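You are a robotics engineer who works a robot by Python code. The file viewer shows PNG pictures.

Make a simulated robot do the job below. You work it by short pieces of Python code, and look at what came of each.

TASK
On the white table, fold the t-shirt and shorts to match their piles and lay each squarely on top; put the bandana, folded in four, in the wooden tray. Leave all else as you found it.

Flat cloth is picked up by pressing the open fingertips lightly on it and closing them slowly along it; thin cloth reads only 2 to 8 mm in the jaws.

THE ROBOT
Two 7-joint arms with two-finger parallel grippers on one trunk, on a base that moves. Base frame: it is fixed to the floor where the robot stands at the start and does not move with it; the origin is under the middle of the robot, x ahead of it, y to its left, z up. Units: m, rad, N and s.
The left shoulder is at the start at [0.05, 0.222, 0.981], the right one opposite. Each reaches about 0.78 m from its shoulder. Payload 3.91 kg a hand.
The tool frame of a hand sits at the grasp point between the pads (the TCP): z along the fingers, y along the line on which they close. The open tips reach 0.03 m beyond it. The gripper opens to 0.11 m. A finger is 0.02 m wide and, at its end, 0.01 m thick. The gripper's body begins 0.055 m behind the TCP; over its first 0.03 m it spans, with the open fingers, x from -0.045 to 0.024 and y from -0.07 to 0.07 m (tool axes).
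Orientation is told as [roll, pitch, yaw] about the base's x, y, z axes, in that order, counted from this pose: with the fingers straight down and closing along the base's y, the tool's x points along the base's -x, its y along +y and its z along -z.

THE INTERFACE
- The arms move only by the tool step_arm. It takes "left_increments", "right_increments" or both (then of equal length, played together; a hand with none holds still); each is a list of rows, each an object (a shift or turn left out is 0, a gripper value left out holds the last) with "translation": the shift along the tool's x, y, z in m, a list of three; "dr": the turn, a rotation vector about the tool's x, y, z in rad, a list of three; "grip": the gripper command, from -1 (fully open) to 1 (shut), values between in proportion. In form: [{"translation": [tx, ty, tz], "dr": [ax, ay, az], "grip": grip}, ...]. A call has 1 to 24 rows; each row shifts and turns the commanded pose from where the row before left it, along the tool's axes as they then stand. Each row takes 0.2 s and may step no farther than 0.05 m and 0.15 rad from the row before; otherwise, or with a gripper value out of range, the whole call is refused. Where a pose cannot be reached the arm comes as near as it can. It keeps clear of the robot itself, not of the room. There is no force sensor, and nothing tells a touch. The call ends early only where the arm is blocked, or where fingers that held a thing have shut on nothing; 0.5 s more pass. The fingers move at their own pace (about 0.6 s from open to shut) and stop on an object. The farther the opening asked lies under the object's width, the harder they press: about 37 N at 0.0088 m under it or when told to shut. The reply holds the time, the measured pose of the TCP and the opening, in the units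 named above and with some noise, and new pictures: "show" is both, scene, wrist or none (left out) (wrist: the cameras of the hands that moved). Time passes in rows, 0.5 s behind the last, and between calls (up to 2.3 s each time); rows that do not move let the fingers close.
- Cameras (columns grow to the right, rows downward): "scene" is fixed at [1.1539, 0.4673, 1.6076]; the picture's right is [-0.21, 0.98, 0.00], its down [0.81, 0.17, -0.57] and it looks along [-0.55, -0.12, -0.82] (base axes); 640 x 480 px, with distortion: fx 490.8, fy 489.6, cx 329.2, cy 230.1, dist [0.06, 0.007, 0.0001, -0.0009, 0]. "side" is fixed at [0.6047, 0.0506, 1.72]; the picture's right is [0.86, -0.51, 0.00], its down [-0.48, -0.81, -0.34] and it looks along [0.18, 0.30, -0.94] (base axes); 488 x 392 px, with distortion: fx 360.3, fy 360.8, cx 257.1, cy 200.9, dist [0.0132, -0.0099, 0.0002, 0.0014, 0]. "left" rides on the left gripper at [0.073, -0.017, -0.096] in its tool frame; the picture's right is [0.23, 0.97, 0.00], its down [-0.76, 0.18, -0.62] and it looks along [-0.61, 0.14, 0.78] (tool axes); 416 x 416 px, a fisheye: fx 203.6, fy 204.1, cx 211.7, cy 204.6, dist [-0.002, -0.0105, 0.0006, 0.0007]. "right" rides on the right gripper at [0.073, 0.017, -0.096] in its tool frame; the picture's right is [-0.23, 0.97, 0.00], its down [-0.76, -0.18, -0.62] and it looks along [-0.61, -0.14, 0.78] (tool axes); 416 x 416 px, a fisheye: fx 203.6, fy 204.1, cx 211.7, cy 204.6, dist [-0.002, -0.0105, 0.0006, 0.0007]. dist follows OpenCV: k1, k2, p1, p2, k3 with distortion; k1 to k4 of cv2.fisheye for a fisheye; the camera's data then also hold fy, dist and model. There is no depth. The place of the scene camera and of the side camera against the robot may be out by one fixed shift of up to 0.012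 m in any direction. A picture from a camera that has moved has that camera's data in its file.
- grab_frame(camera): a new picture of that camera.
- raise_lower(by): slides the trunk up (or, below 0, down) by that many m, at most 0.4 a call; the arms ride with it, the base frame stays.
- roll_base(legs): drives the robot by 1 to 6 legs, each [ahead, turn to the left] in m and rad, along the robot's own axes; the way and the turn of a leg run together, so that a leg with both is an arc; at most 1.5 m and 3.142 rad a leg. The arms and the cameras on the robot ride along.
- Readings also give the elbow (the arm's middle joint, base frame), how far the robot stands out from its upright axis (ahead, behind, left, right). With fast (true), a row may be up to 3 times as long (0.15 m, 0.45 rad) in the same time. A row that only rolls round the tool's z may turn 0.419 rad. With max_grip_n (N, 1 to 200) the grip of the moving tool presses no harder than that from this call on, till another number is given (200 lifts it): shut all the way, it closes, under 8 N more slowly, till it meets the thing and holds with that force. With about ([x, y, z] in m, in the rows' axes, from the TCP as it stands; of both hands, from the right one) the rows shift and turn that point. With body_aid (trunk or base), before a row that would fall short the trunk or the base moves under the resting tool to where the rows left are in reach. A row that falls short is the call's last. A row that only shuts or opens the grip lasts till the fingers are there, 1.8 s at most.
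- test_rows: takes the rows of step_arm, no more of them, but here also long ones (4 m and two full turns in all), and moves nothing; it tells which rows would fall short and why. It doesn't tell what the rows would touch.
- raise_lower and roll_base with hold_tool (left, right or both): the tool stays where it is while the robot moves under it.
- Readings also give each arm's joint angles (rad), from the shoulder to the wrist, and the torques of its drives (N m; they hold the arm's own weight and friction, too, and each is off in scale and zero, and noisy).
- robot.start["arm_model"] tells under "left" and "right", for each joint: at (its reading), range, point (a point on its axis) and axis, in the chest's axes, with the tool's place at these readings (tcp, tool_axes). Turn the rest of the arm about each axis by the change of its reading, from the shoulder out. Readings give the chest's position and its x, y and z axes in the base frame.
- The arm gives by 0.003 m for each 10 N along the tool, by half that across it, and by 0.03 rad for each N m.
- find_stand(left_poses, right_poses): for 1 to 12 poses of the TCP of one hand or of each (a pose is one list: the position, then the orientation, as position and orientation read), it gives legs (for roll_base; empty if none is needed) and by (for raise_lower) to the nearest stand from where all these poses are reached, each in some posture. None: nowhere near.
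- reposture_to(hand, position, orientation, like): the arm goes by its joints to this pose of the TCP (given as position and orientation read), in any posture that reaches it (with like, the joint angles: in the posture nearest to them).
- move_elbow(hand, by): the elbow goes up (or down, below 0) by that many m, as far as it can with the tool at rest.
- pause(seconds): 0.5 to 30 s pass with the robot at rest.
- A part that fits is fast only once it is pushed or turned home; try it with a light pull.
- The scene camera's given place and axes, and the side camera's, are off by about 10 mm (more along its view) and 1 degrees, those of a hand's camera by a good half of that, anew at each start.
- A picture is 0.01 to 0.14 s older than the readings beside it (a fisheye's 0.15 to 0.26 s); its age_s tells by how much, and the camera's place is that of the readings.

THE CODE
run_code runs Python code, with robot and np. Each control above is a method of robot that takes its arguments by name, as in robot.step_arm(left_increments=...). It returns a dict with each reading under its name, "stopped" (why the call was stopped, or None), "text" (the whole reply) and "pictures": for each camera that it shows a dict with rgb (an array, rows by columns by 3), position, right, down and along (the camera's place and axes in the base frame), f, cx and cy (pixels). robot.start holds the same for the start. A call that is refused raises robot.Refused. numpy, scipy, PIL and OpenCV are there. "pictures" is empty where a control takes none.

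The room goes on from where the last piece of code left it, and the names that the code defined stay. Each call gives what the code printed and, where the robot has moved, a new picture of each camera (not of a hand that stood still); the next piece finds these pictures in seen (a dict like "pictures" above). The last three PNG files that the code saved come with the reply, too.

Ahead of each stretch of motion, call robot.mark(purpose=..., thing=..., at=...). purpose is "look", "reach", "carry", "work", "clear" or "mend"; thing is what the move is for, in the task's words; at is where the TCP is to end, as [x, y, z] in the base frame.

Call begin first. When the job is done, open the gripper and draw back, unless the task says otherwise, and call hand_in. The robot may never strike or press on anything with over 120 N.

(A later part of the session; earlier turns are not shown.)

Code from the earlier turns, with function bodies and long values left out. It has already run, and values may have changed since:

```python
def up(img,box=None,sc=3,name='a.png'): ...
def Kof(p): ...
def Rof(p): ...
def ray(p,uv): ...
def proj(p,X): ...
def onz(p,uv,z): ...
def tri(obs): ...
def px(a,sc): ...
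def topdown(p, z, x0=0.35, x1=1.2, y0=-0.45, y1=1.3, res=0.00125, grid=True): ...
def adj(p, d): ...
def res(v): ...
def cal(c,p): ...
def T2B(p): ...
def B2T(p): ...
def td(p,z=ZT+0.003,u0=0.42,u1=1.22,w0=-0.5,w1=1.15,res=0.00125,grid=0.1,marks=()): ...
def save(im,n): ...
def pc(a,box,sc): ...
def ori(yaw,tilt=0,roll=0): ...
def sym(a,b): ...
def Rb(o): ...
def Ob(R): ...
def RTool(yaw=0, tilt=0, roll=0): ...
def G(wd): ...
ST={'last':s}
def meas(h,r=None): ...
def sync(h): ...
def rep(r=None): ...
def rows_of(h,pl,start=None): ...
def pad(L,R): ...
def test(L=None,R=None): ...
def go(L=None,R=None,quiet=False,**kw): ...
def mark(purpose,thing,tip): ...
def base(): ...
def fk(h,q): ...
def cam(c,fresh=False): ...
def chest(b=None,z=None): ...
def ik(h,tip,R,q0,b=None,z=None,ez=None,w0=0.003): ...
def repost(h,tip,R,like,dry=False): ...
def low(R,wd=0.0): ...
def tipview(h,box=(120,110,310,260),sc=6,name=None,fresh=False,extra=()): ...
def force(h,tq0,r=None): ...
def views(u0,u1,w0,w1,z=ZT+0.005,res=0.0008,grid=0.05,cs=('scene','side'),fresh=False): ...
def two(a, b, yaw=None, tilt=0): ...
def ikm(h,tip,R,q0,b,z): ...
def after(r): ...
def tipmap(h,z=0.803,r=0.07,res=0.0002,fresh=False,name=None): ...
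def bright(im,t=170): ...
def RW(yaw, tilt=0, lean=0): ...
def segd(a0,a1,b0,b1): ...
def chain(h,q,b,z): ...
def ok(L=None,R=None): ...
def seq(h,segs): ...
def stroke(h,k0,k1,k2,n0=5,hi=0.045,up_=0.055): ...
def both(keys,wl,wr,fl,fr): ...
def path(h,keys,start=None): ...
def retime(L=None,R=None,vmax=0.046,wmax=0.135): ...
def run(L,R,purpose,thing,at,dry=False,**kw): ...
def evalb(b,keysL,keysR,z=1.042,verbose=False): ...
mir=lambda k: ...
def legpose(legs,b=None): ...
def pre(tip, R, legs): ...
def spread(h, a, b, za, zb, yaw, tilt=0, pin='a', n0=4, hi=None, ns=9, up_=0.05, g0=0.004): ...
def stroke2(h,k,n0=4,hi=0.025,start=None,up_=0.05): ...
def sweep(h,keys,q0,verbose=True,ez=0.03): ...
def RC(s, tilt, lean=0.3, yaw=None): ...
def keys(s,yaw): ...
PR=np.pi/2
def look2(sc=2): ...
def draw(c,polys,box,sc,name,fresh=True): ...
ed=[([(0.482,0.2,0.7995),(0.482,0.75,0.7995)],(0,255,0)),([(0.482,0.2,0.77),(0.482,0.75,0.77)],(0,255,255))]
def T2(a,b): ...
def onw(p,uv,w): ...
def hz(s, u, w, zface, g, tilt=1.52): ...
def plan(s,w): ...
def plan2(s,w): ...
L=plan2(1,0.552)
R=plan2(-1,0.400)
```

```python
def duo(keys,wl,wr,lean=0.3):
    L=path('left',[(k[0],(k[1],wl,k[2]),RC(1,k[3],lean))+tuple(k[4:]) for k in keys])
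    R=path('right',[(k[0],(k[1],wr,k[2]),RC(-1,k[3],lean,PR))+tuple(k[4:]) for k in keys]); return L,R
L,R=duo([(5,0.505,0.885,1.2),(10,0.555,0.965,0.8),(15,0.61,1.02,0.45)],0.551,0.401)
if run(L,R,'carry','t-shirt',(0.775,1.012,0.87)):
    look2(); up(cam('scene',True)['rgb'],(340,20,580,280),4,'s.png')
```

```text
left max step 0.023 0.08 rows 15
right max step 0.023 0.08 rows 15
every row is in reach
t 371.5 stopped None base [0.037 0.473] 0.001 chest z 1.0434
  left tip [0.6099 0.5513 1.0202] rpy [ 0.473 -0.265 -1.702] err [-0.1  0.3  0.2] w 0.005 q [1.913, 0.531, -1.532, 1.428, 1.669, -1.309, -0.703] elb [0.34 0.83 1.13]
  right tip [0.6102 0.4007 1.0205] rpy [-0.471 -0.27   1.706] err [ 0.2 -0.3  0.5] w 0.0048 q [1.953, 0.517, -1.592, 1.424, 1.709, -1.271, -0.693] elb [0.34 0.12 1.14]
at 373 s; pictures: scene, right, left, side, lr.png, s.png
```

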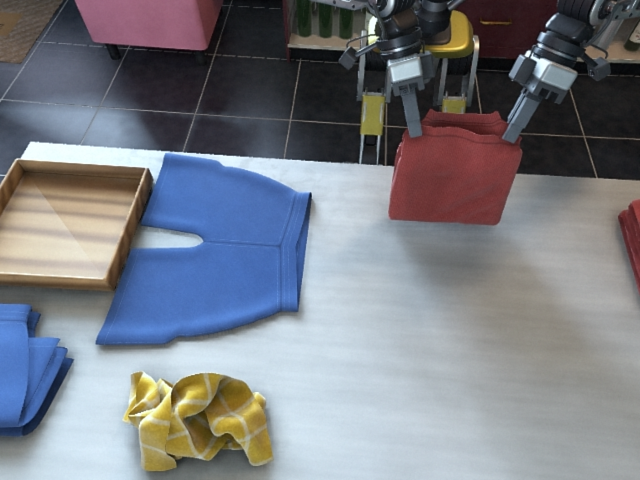

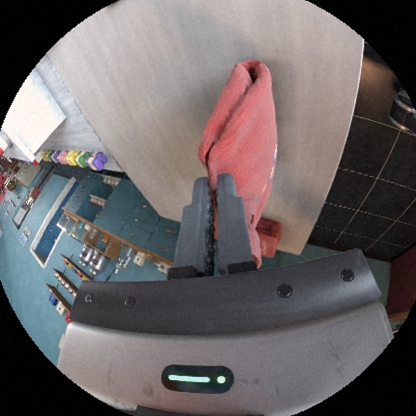

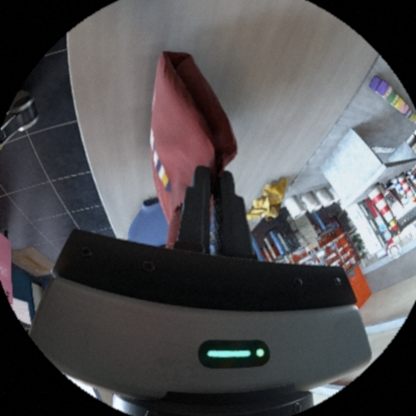

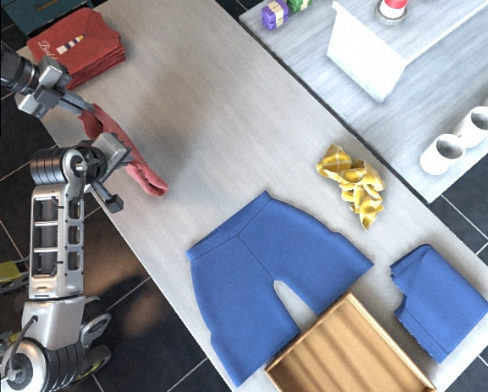

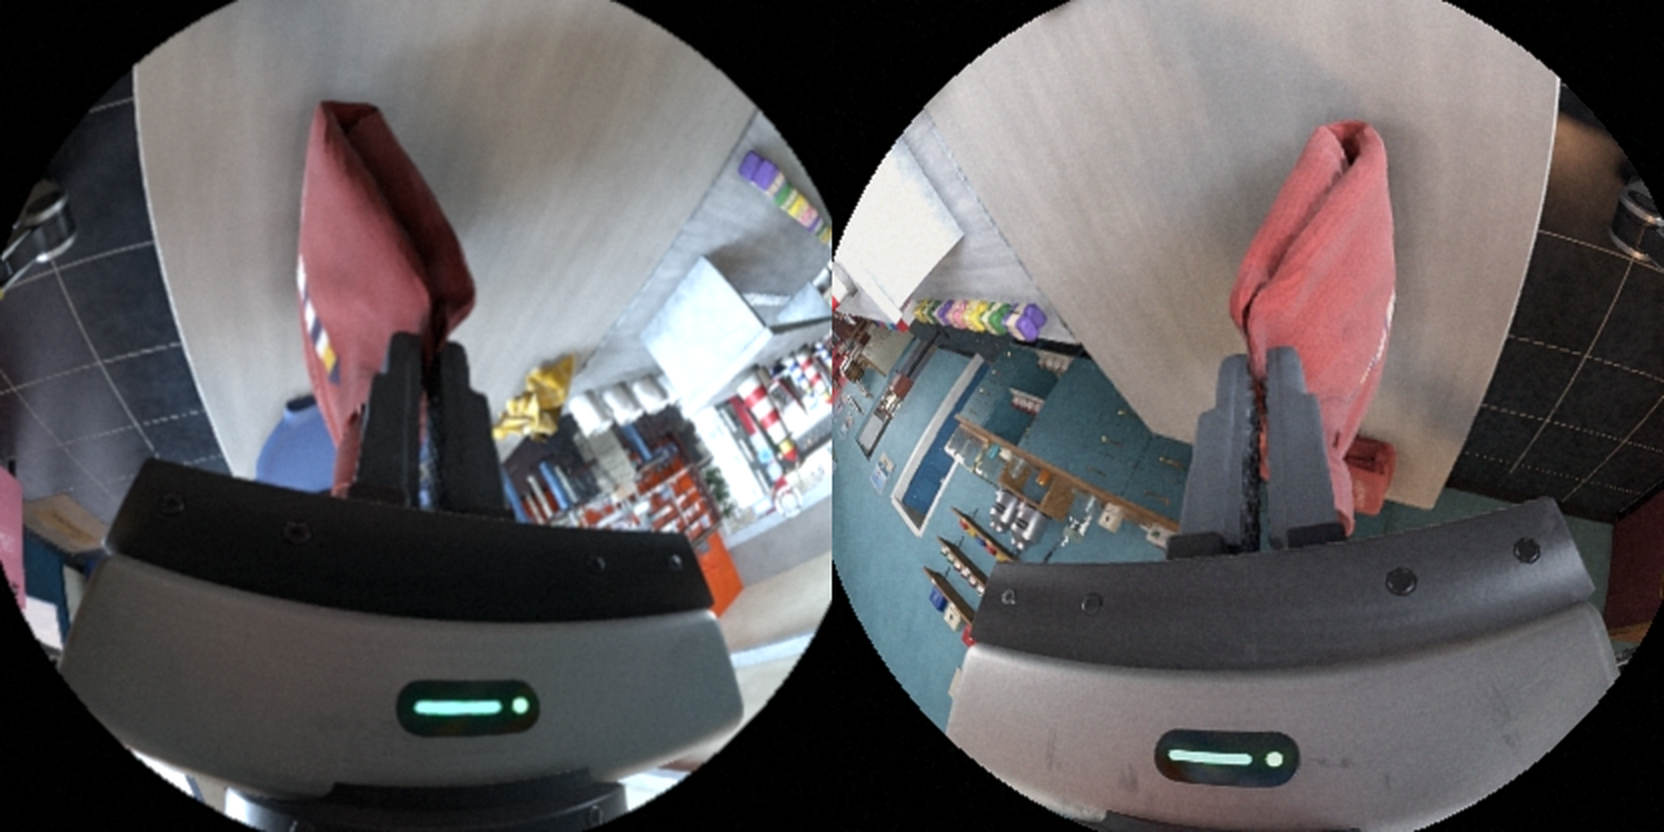

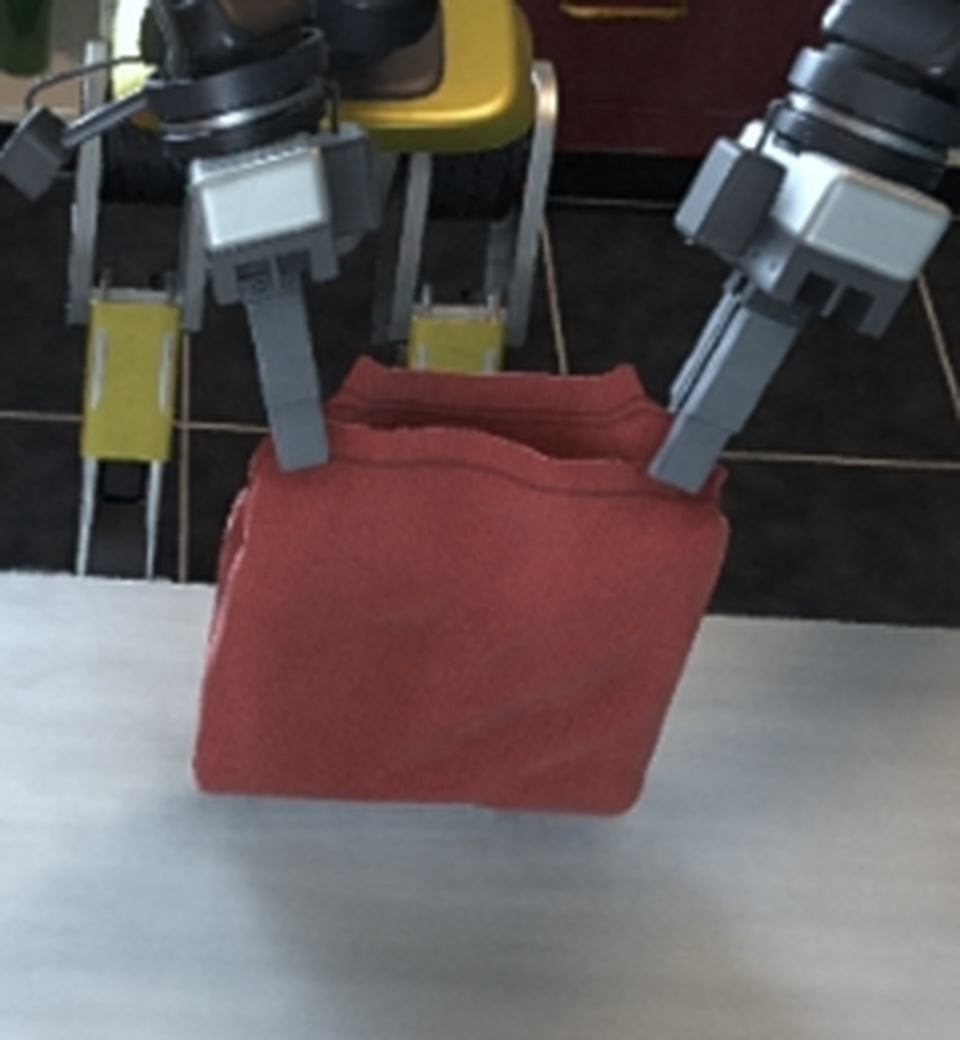

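```python
ps=cam('scene',True);pl_=cam('left',True);pr_=cam('right',True);pd=cam('side',True)
for nm,o in [('right bottom',[(ps,pc((198,790),(340,20),4)),(pr_,px((1350-832,122),2))]),('left bottom',[(ps,pc((635,812),(340,20),4)),(pl_,px((375,103),2))])]:
    X,e=tri(o); print(nm,B2T(X).round(3),round(e,4))
from scipy.optimize import fsolve
def mk(x): return [[0.06,1.4],[x[0],0],[0.06,-1.4-0.001],[x[1],0]]
x=fsolve(lambda x:legpose(mk(x))[0]-np.array([0.26,0.937]),[0.4,0.1]); legs=[[float(a),float(b)] for a,b in mk(x)]
print(legs,[legpose(legs[:i]) for i in range(1,5)])
views(0.5,0.9,0.78,1.1,z=0.85,res=0.0004,grid=0.02,fresh=True,cs=('side',))
print(ST['last']['text'][-420:])
```

```text
right bottom [0.625 0.383 0.803] 0.002
left bottom [0.643 0.589 0.83 ] 0.0002
[[0.06, 1.4], [0.39889456915541877, 0.0], [0.06, -1.4009999999999998], [0.07089929693142684, 0.0]] [(array([0.07961282, 0.50819806]), 1.4013), (array([0.14690071, 0.90137642]), 1.4013), (array([0.18910071, 0.93697873]), 0.000300000000000189), (array([0.26 , 0.937]), 0.000300000000000189)]
13]
right_elbow: [0.316, 0.169, 1.143]
left joints allow a turn about the tool's z of: [2.269, -3.665]
right joints allow a turn about the tool's z of: [3.665, -2.269]
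trunk travel left (down, up): [-0.285, 0.197]
robot x, y, heading: [-0.033, 0.4729, 0.15]
stands out: [0.59, 0.29, 0.42, 0.41]
chest position: [-0.0333, 0.4708, 1.0434]
chest axes: [[0.9884, 0.1522, 0.0001], [-0.1522, 0.9884, 0.0], [-0.0001, 0.0, 1.0]]
at 373 s; pictures: v_side.png
```

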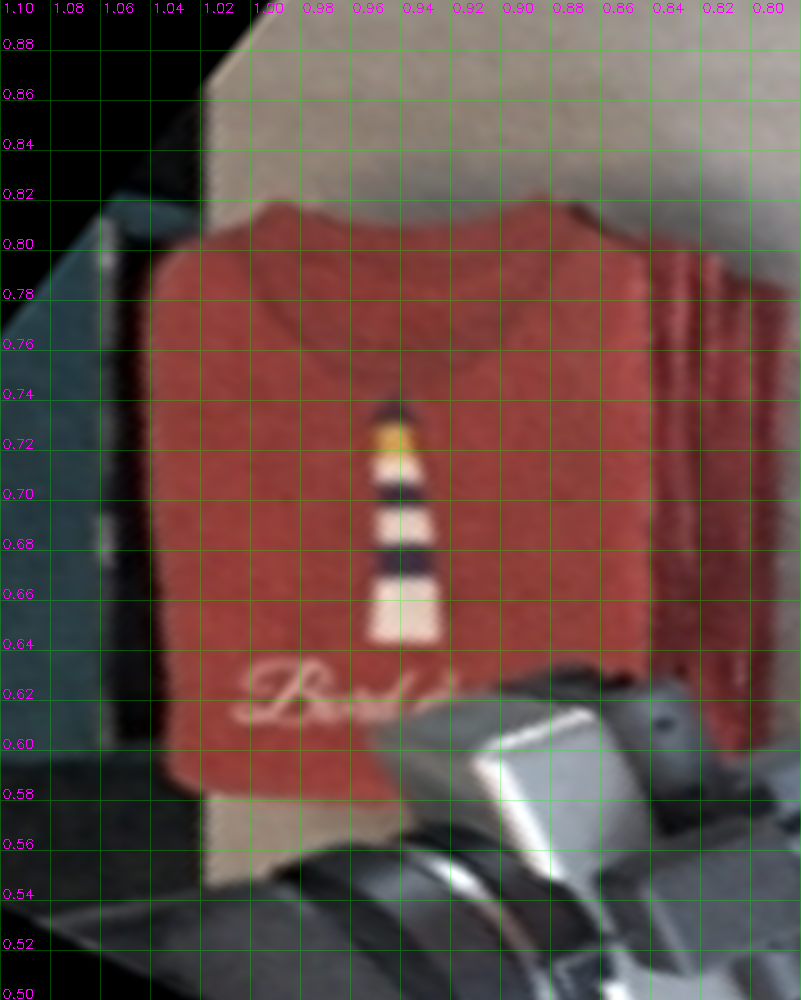

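```python
L,R=duo([(4,0.585,1.075,0.4),(11,0.47,1.105,0.3)],0.551,0.401)
if run(L,R,'carry','t-shirt',(0.775,1.012,0.87)):
    r=robot.roll_base(legs=legs); print(r['text'][:200]); after(r)
    look2(); up(cam('side',True)['rgb'],(0,0,200,180),5,'s.png')
```

```text
left max step 0.02 0.014 rows 11
right max step 0.02 0.014 rows 11
every row is in reach
t 375.7 stopped None base [0.037 0.473] 0.001 chest z 1.0427
  left tip [0.4697 0.5518 1.1052] rpy [ 0.318 -0.288 -1.66 ] err [-0.3  0.8  0.2] w 0.005 q [2.122, 0.627, -1.389, 1.676, 1.95, -1.599, -0.445] elb [0.3  0.85 1.18]
  right tip [0.4691 0.4006 1.1047] rpy [-0.318 -0.286  1.661] err [-0.9 -0.4 -0.3] w 0.0048 q [2.189, 0.614, -1.475, 1.676, 1.991, -1.543, -0.44] elb [0.3  0.09 1.19]
time_s: 387.5
left_position: [0.4894, 1.1012, 1.1323]
left_orientation: [0.312, -0.283, -1.522]
left_gripper_width: 0.0049
left_joint angles: [2.136, 0.623, -1.408, 1.67, 1.962, -1.592, -0.454]
left_j
t 387.5 stopped stopped in leg 4: the robot was blocked (the scanner: something stands in the base's way); the commanded pose is now the measured one base [0.223 0.928] -0.003 chest z 1.0427
  left tip [0.6555 1.0077 1.1049] rpy [ 0.312 -0.283 -1.671] err [0. 0. 0.] w 0.0049 q [2.136, 0.623, -1.408, 1.67, 1.962, -1.592, -0.454] elb [0.49 1.31 1.18]
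  right tip [0.6551 0.8574 1.1045] rpy [-0.318 -0.286  1.654] err [0. 0. 0.] w 0.0048 q [2.187, 0.611, -1.475, 1.672, 1.99, -1.545, -0.442] elb [0.48 0.55 1.19]
at 388 s; pictures: scene, right, left, side, lr.png, s.png
```

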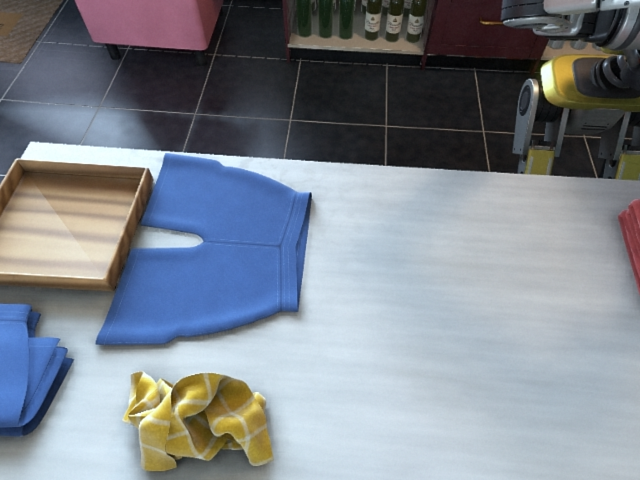

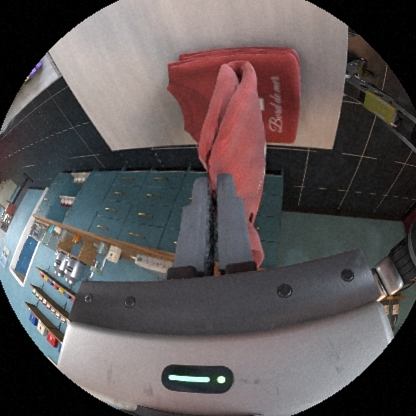

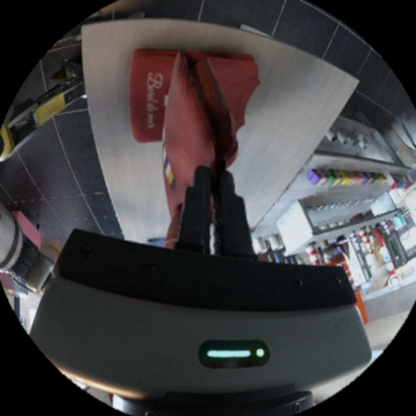

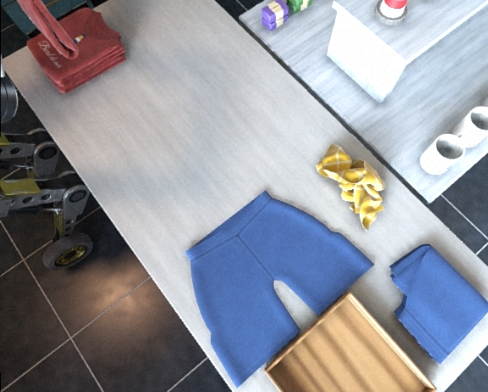

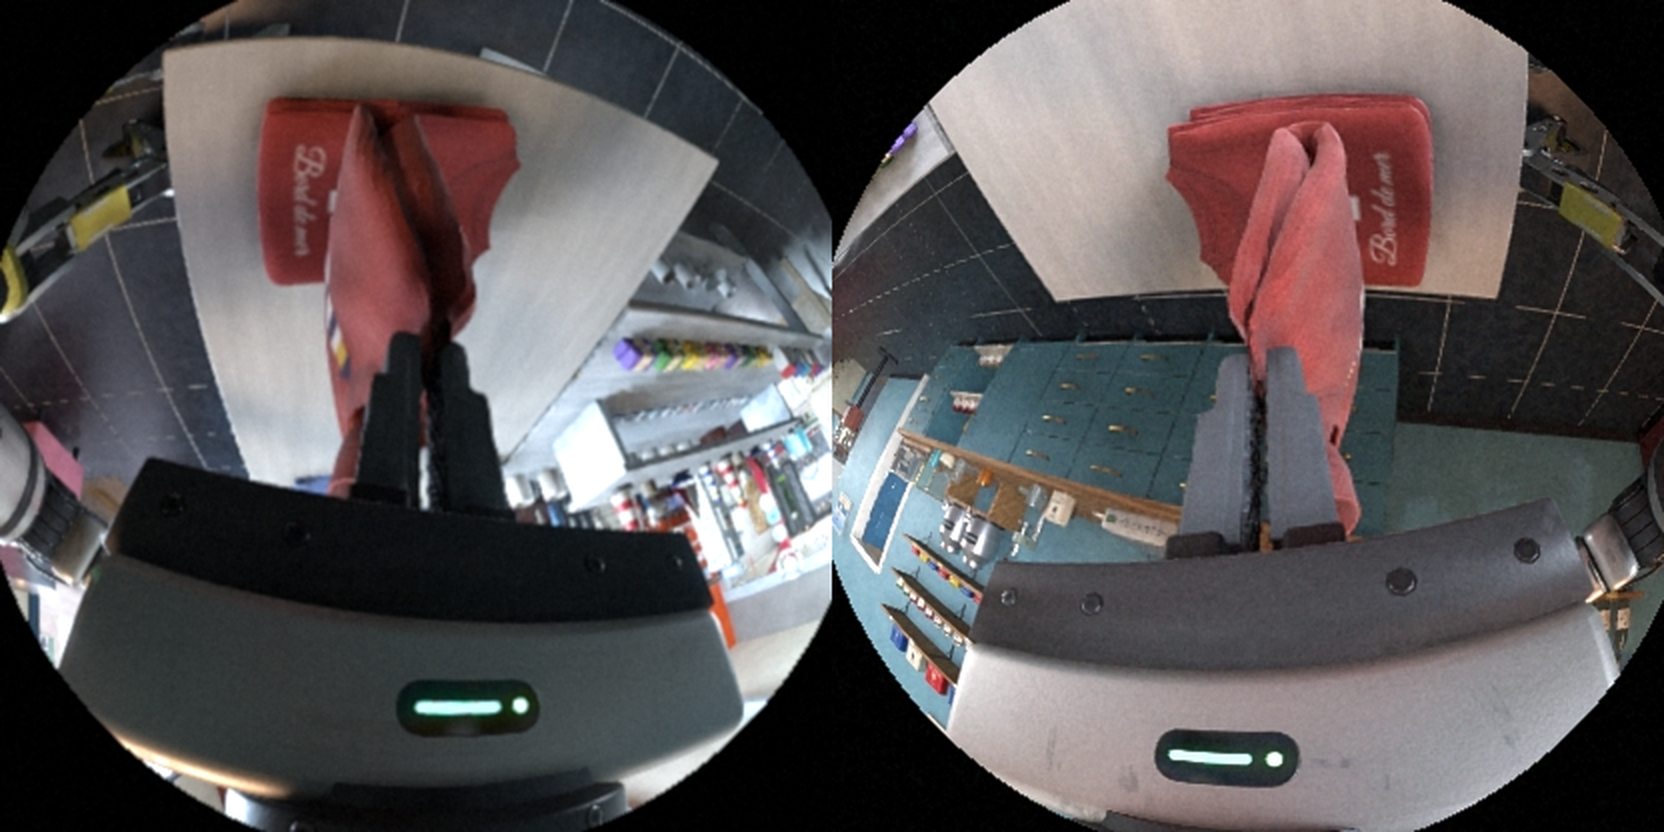

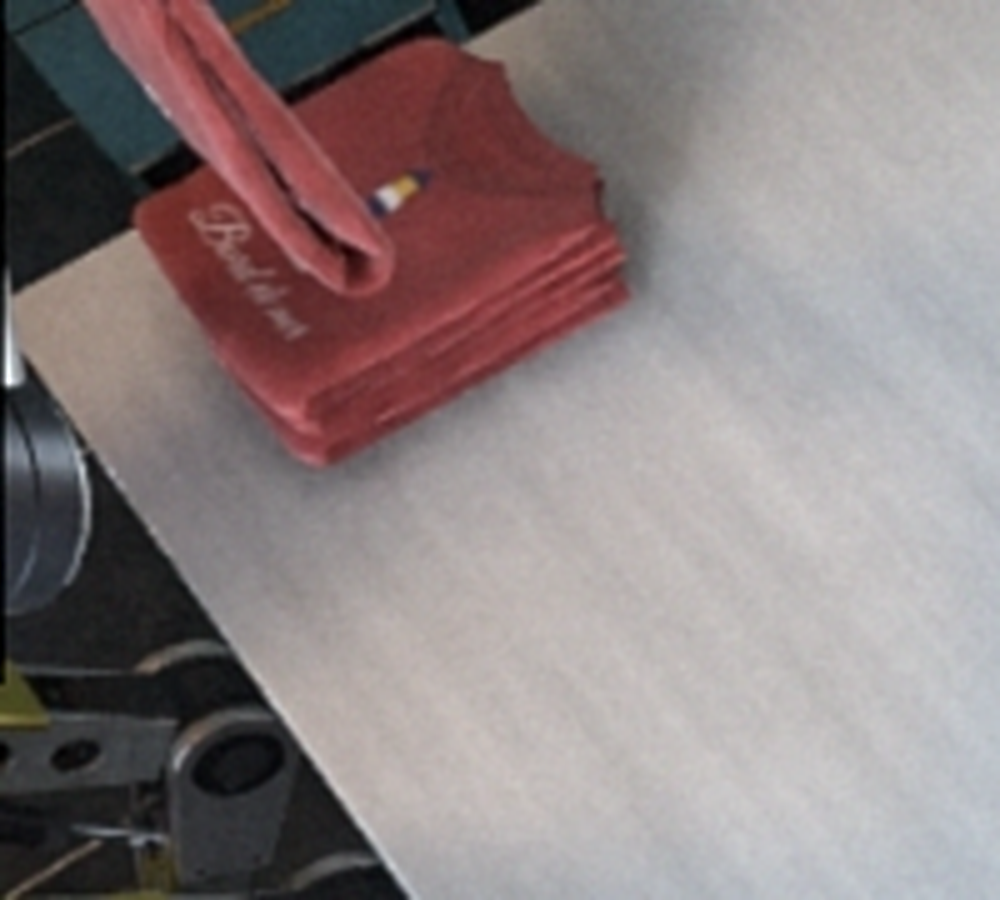

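```python
pl_=cam('left',True);pr_=cam('right',True);pd=cam('side',True)
a=bright(td(pl_,z=0.848,u0=0.53,u1=0.87,w0=0.79,w1=1.09,res=0.0004,grid=0.02));b=bright(td(pr_,z=0.848,u0=0.53,u1=0.87,w0=0.79,w1=1.09,res=0.0004,grid=0.02))
save(np.hstack([a,b]),'lr.png')
up(bright(pl_['rgb']),(110,30,290,170),6,'l.png');up(bright(pr_['rgb']),(150,30,330,170),6,'r.png')
```

```text
at 388 s; pictures: lr.png, l.png, r.png
```

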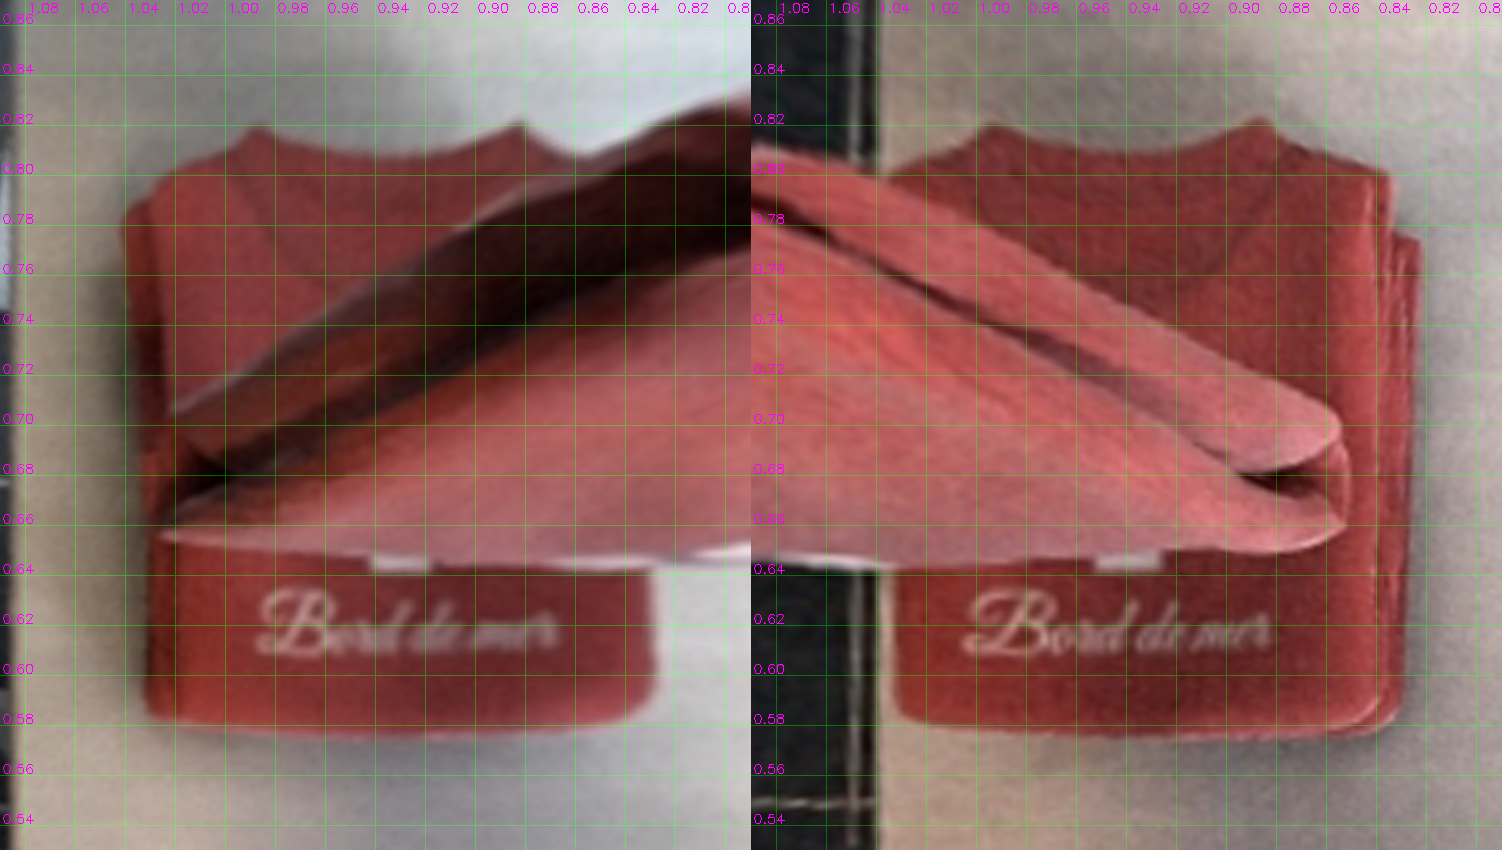

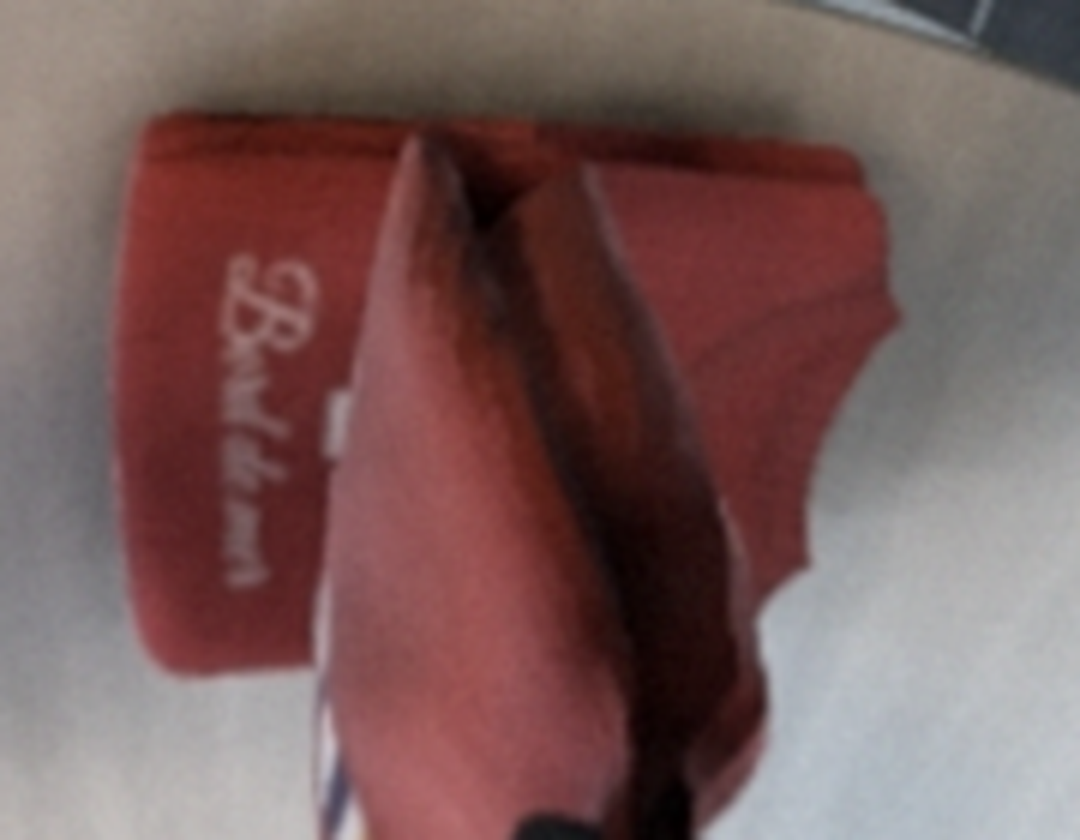

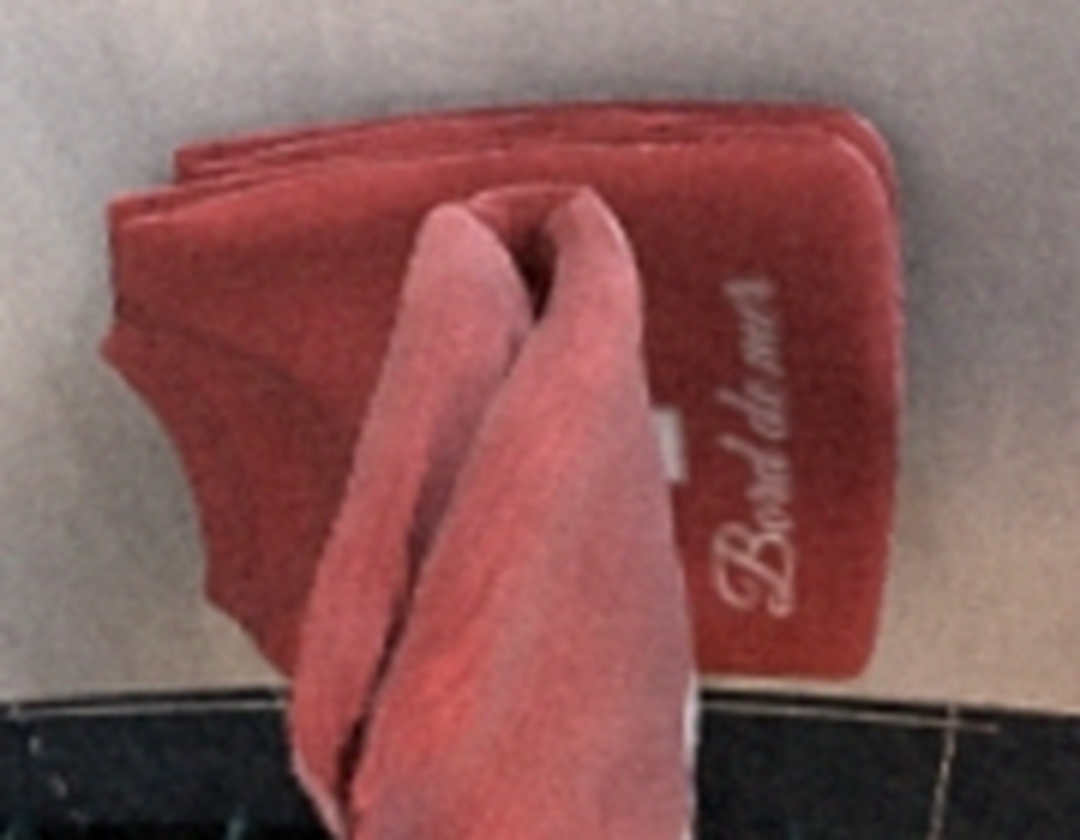

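```python
def duo2(keys,hw=0.075):
    L=path('left',[(k[0],(k[1],k[2]+hw,k[3]),RC(1,k[4],k[5]))+tuple(k[6:]) for k in keys])
    R=path('right',[(k[0],(k[1],k[2]-hw,k[3]),RC(-1,k[4],k[5],PR))+tuple(k[6:]) for k in keys]); return L,R
L,R=duo2([(7,0.572,0.930,1.092,0.12,0.3),(12,0.568,0.930,1.058,0.0,0.3),(17,0.612,0.931,1.035,-0.15,0.32),(23,0.682,0.934,0.985,-0.3,0.36)])
if run(L,R,'carry','t-shirt',(0.77,1.012,0.89)):
    look2(); up(cam('side',True)['rgb'],(0,0,200,180),5,'s.png')
```

```text
left max step 0.017 0.03 rows 23
right max step 0.017 0.03 rows 23
every row is in reach
t 393.6 stopped None base [0.223 0.928] -0.003 chest z 1.043
  left tip [0.6827 1.0092 0.9859] rpy [-0.316 -0.342 -1.458] err [0.7 0.2 0.9] w 0.0048 q [1.813, 0.494, -1.491, 1.276, 2.183, -1.726, -0.607] elb [0.54 1.27 1.11]
  right tip [0.6818 0.8586 0.9843] rpy [ 0.321 -0.342  1.462] err [-0.2 -0.4 -0.7] w 0.0048 q [1.843, 0.466, -1.548, 1.26, 2.225, -1.696, -0.625] elb [0.54 0.59 1.12]
at 394 s; pictures: scene, right, left, side, lr.png, s.png
```

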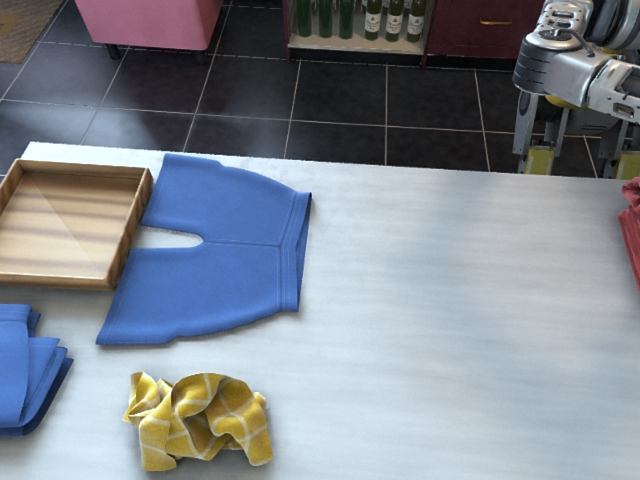

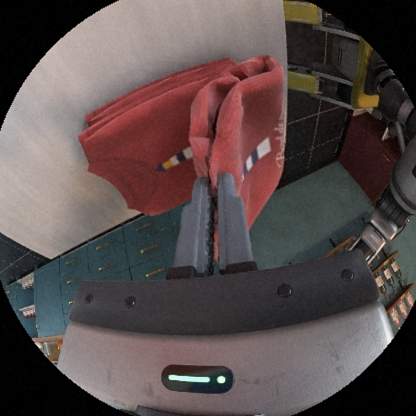

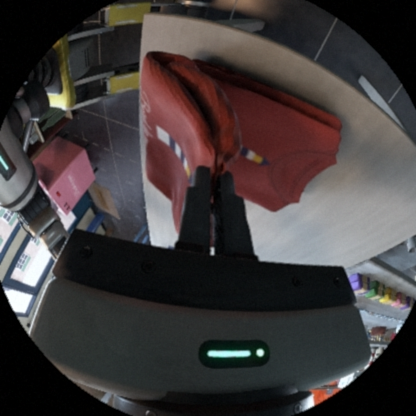

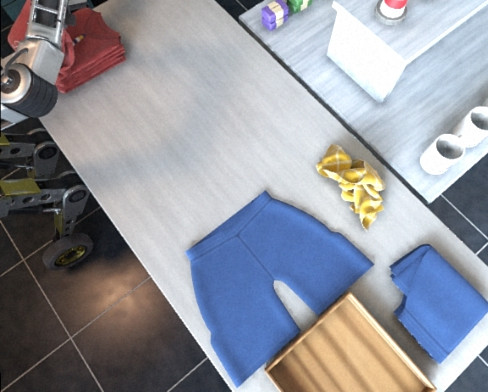

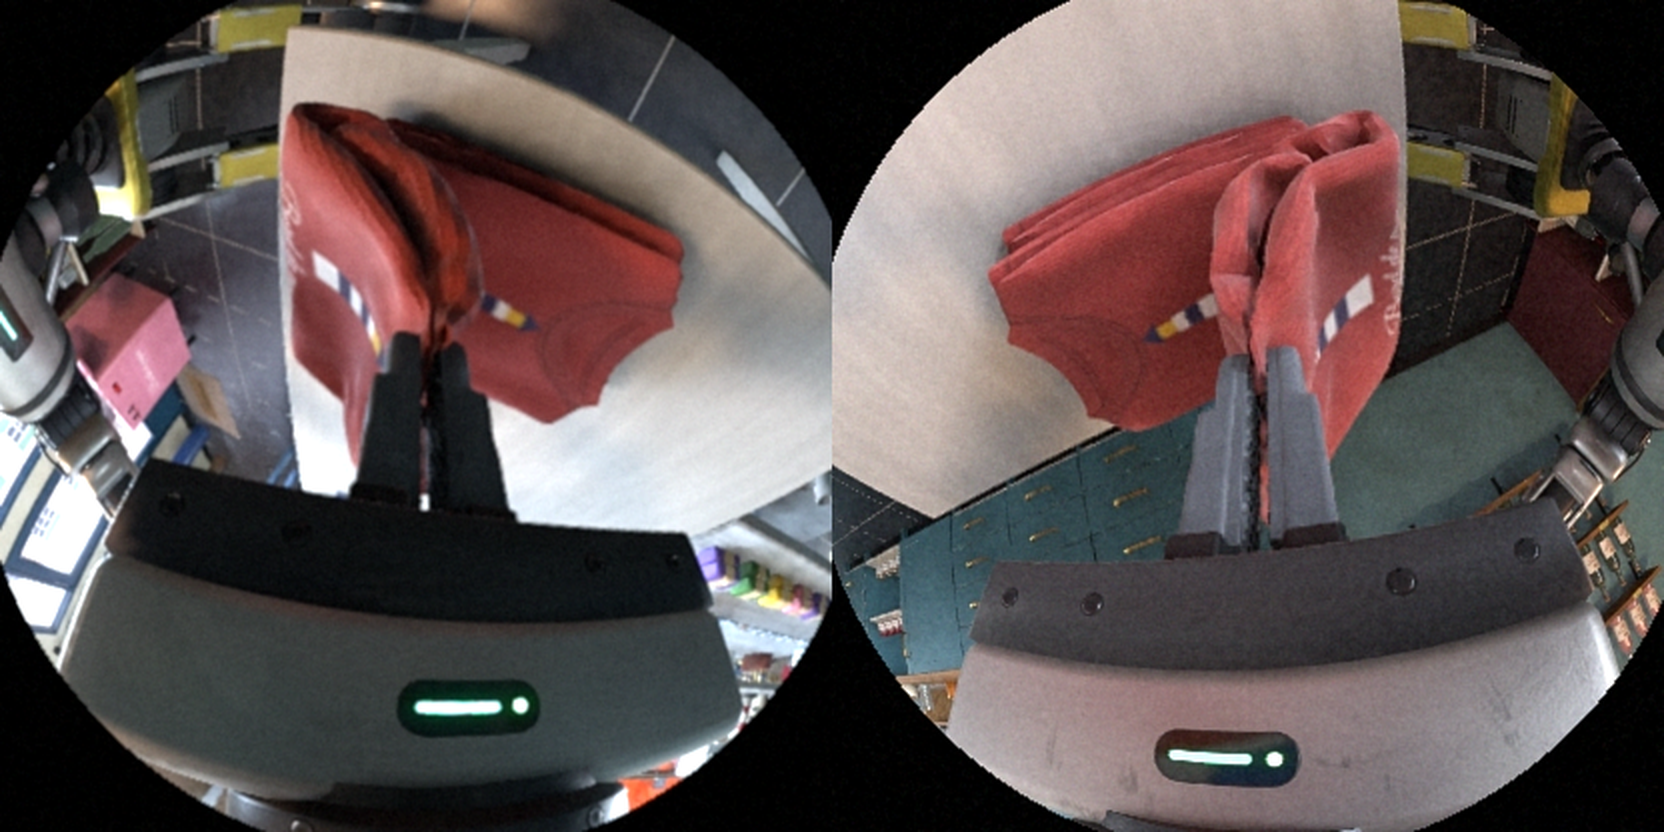

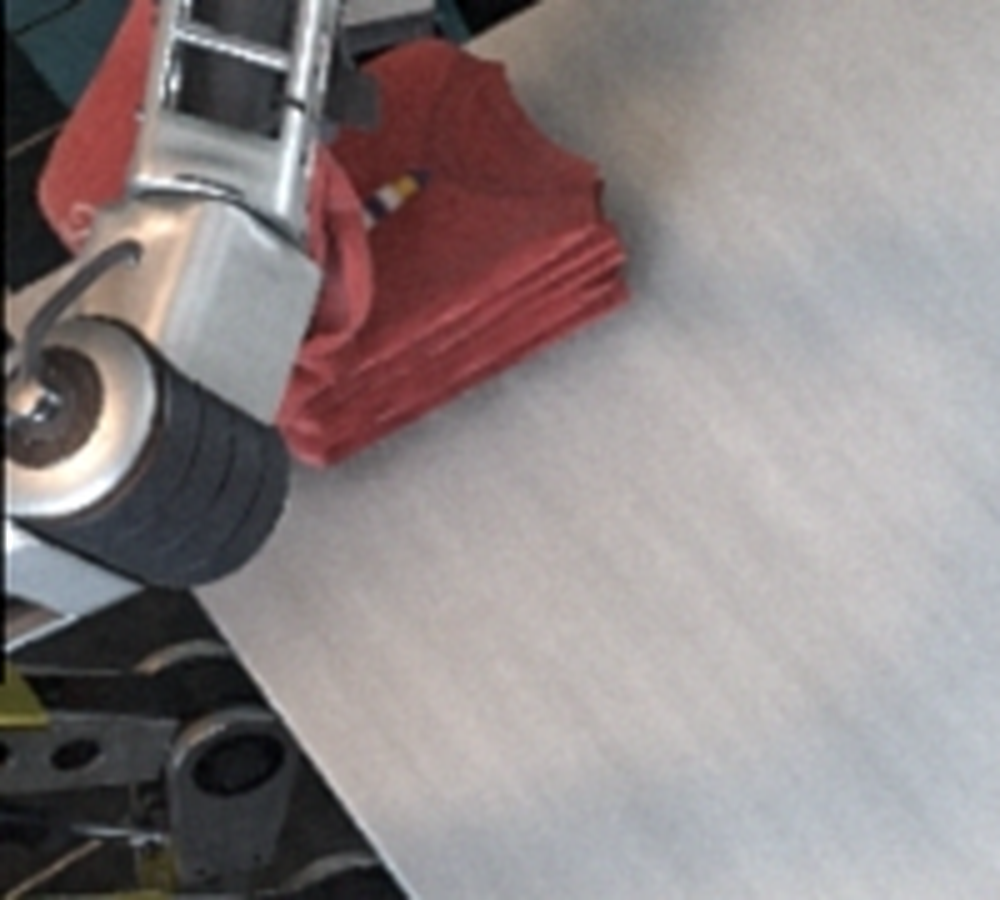

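```python
def pair(z,u0=0.50,u1=0.87,w0=0.79,w1=1.09,res=0.0004):
    a=bright(td(cam('left',True),z=z,u0=u0,u1=u1,w0=w0,w1=w1,res=res,grid=0.02));b=bright(td(cam('right',True),z=z,u0=u0,u1=u1,w0=w0,w1=w1,res=res,grid=0.02))
    save(np.hstack([a,b]),'pair.png')
pair(0.865)
pl_=cam('left',True);pr_=cam('right',True)
print(onw(pl_,px((292,110),2),1.035),onw(pl_,px((345,108),2),1.035),onw(pr_,px((1375-832,112),2),0.835),onw(pr_,px((1395-832,135),2),0.835))
```

```text
[0.5441 1.035  0.8715] [0.5683 1.035  0.8487] [0.5455 0.835  0.8522] [0.5596 0.835  0.892 ]
at 394 s; pictures: pair.png
```

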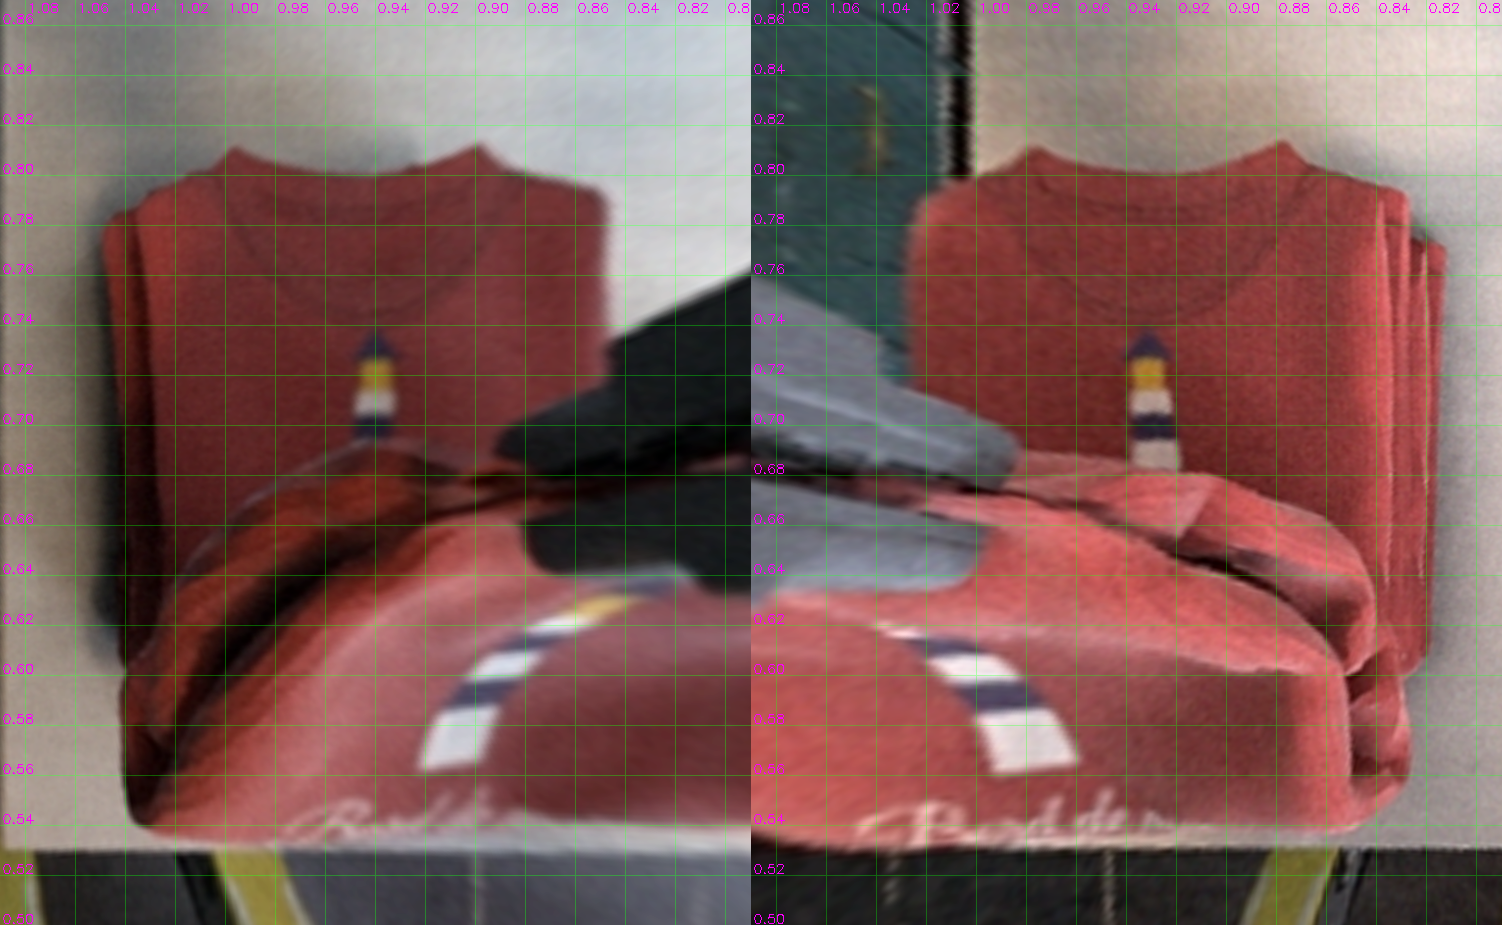

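```python
L,R=duo2([(6,0.727,0.936,0.982,-0.34,0.38),(12,0.757,0.937,0.925,-0.33,0.42)])
if run(L,R,'carry','t-shirt',(0.77,1.012,0.89)):
    look2(); pair(0.87)
    pl_=cam('left',True);pr_=cam('right',True)
```

```text
left max step 0.013 0.007 rows 12
right max step 0.013 0.007 rows 12
every row is in reach
t 396.5 stopped None base [0.223 0.928] -0.003 chest z 1.042
  left tip [0.7575 1.0118 0.9258] rpy [-0.36  -0.394 -1.425] err [ 0.5 -0.2  0.8] w 0.0048 q [1.688, 0.293, -1.525, 0.778, 2.124, -1.756, -0.92] elb [0.56 1.22 1.08]
  right tip [0.7568 0.8618 0.9246] rpy [ 0.36  -0.393  1.427] err [-0.2 -0.2 -0.4] w 0.0048 q [1.702, 0.253, -1.569, 0.757, 2.162, -1.735, -0.918] elb [0.56 0.65 1.08]
at 399 s; pictures: scene, right, left, side, lr.png, pair.png
```

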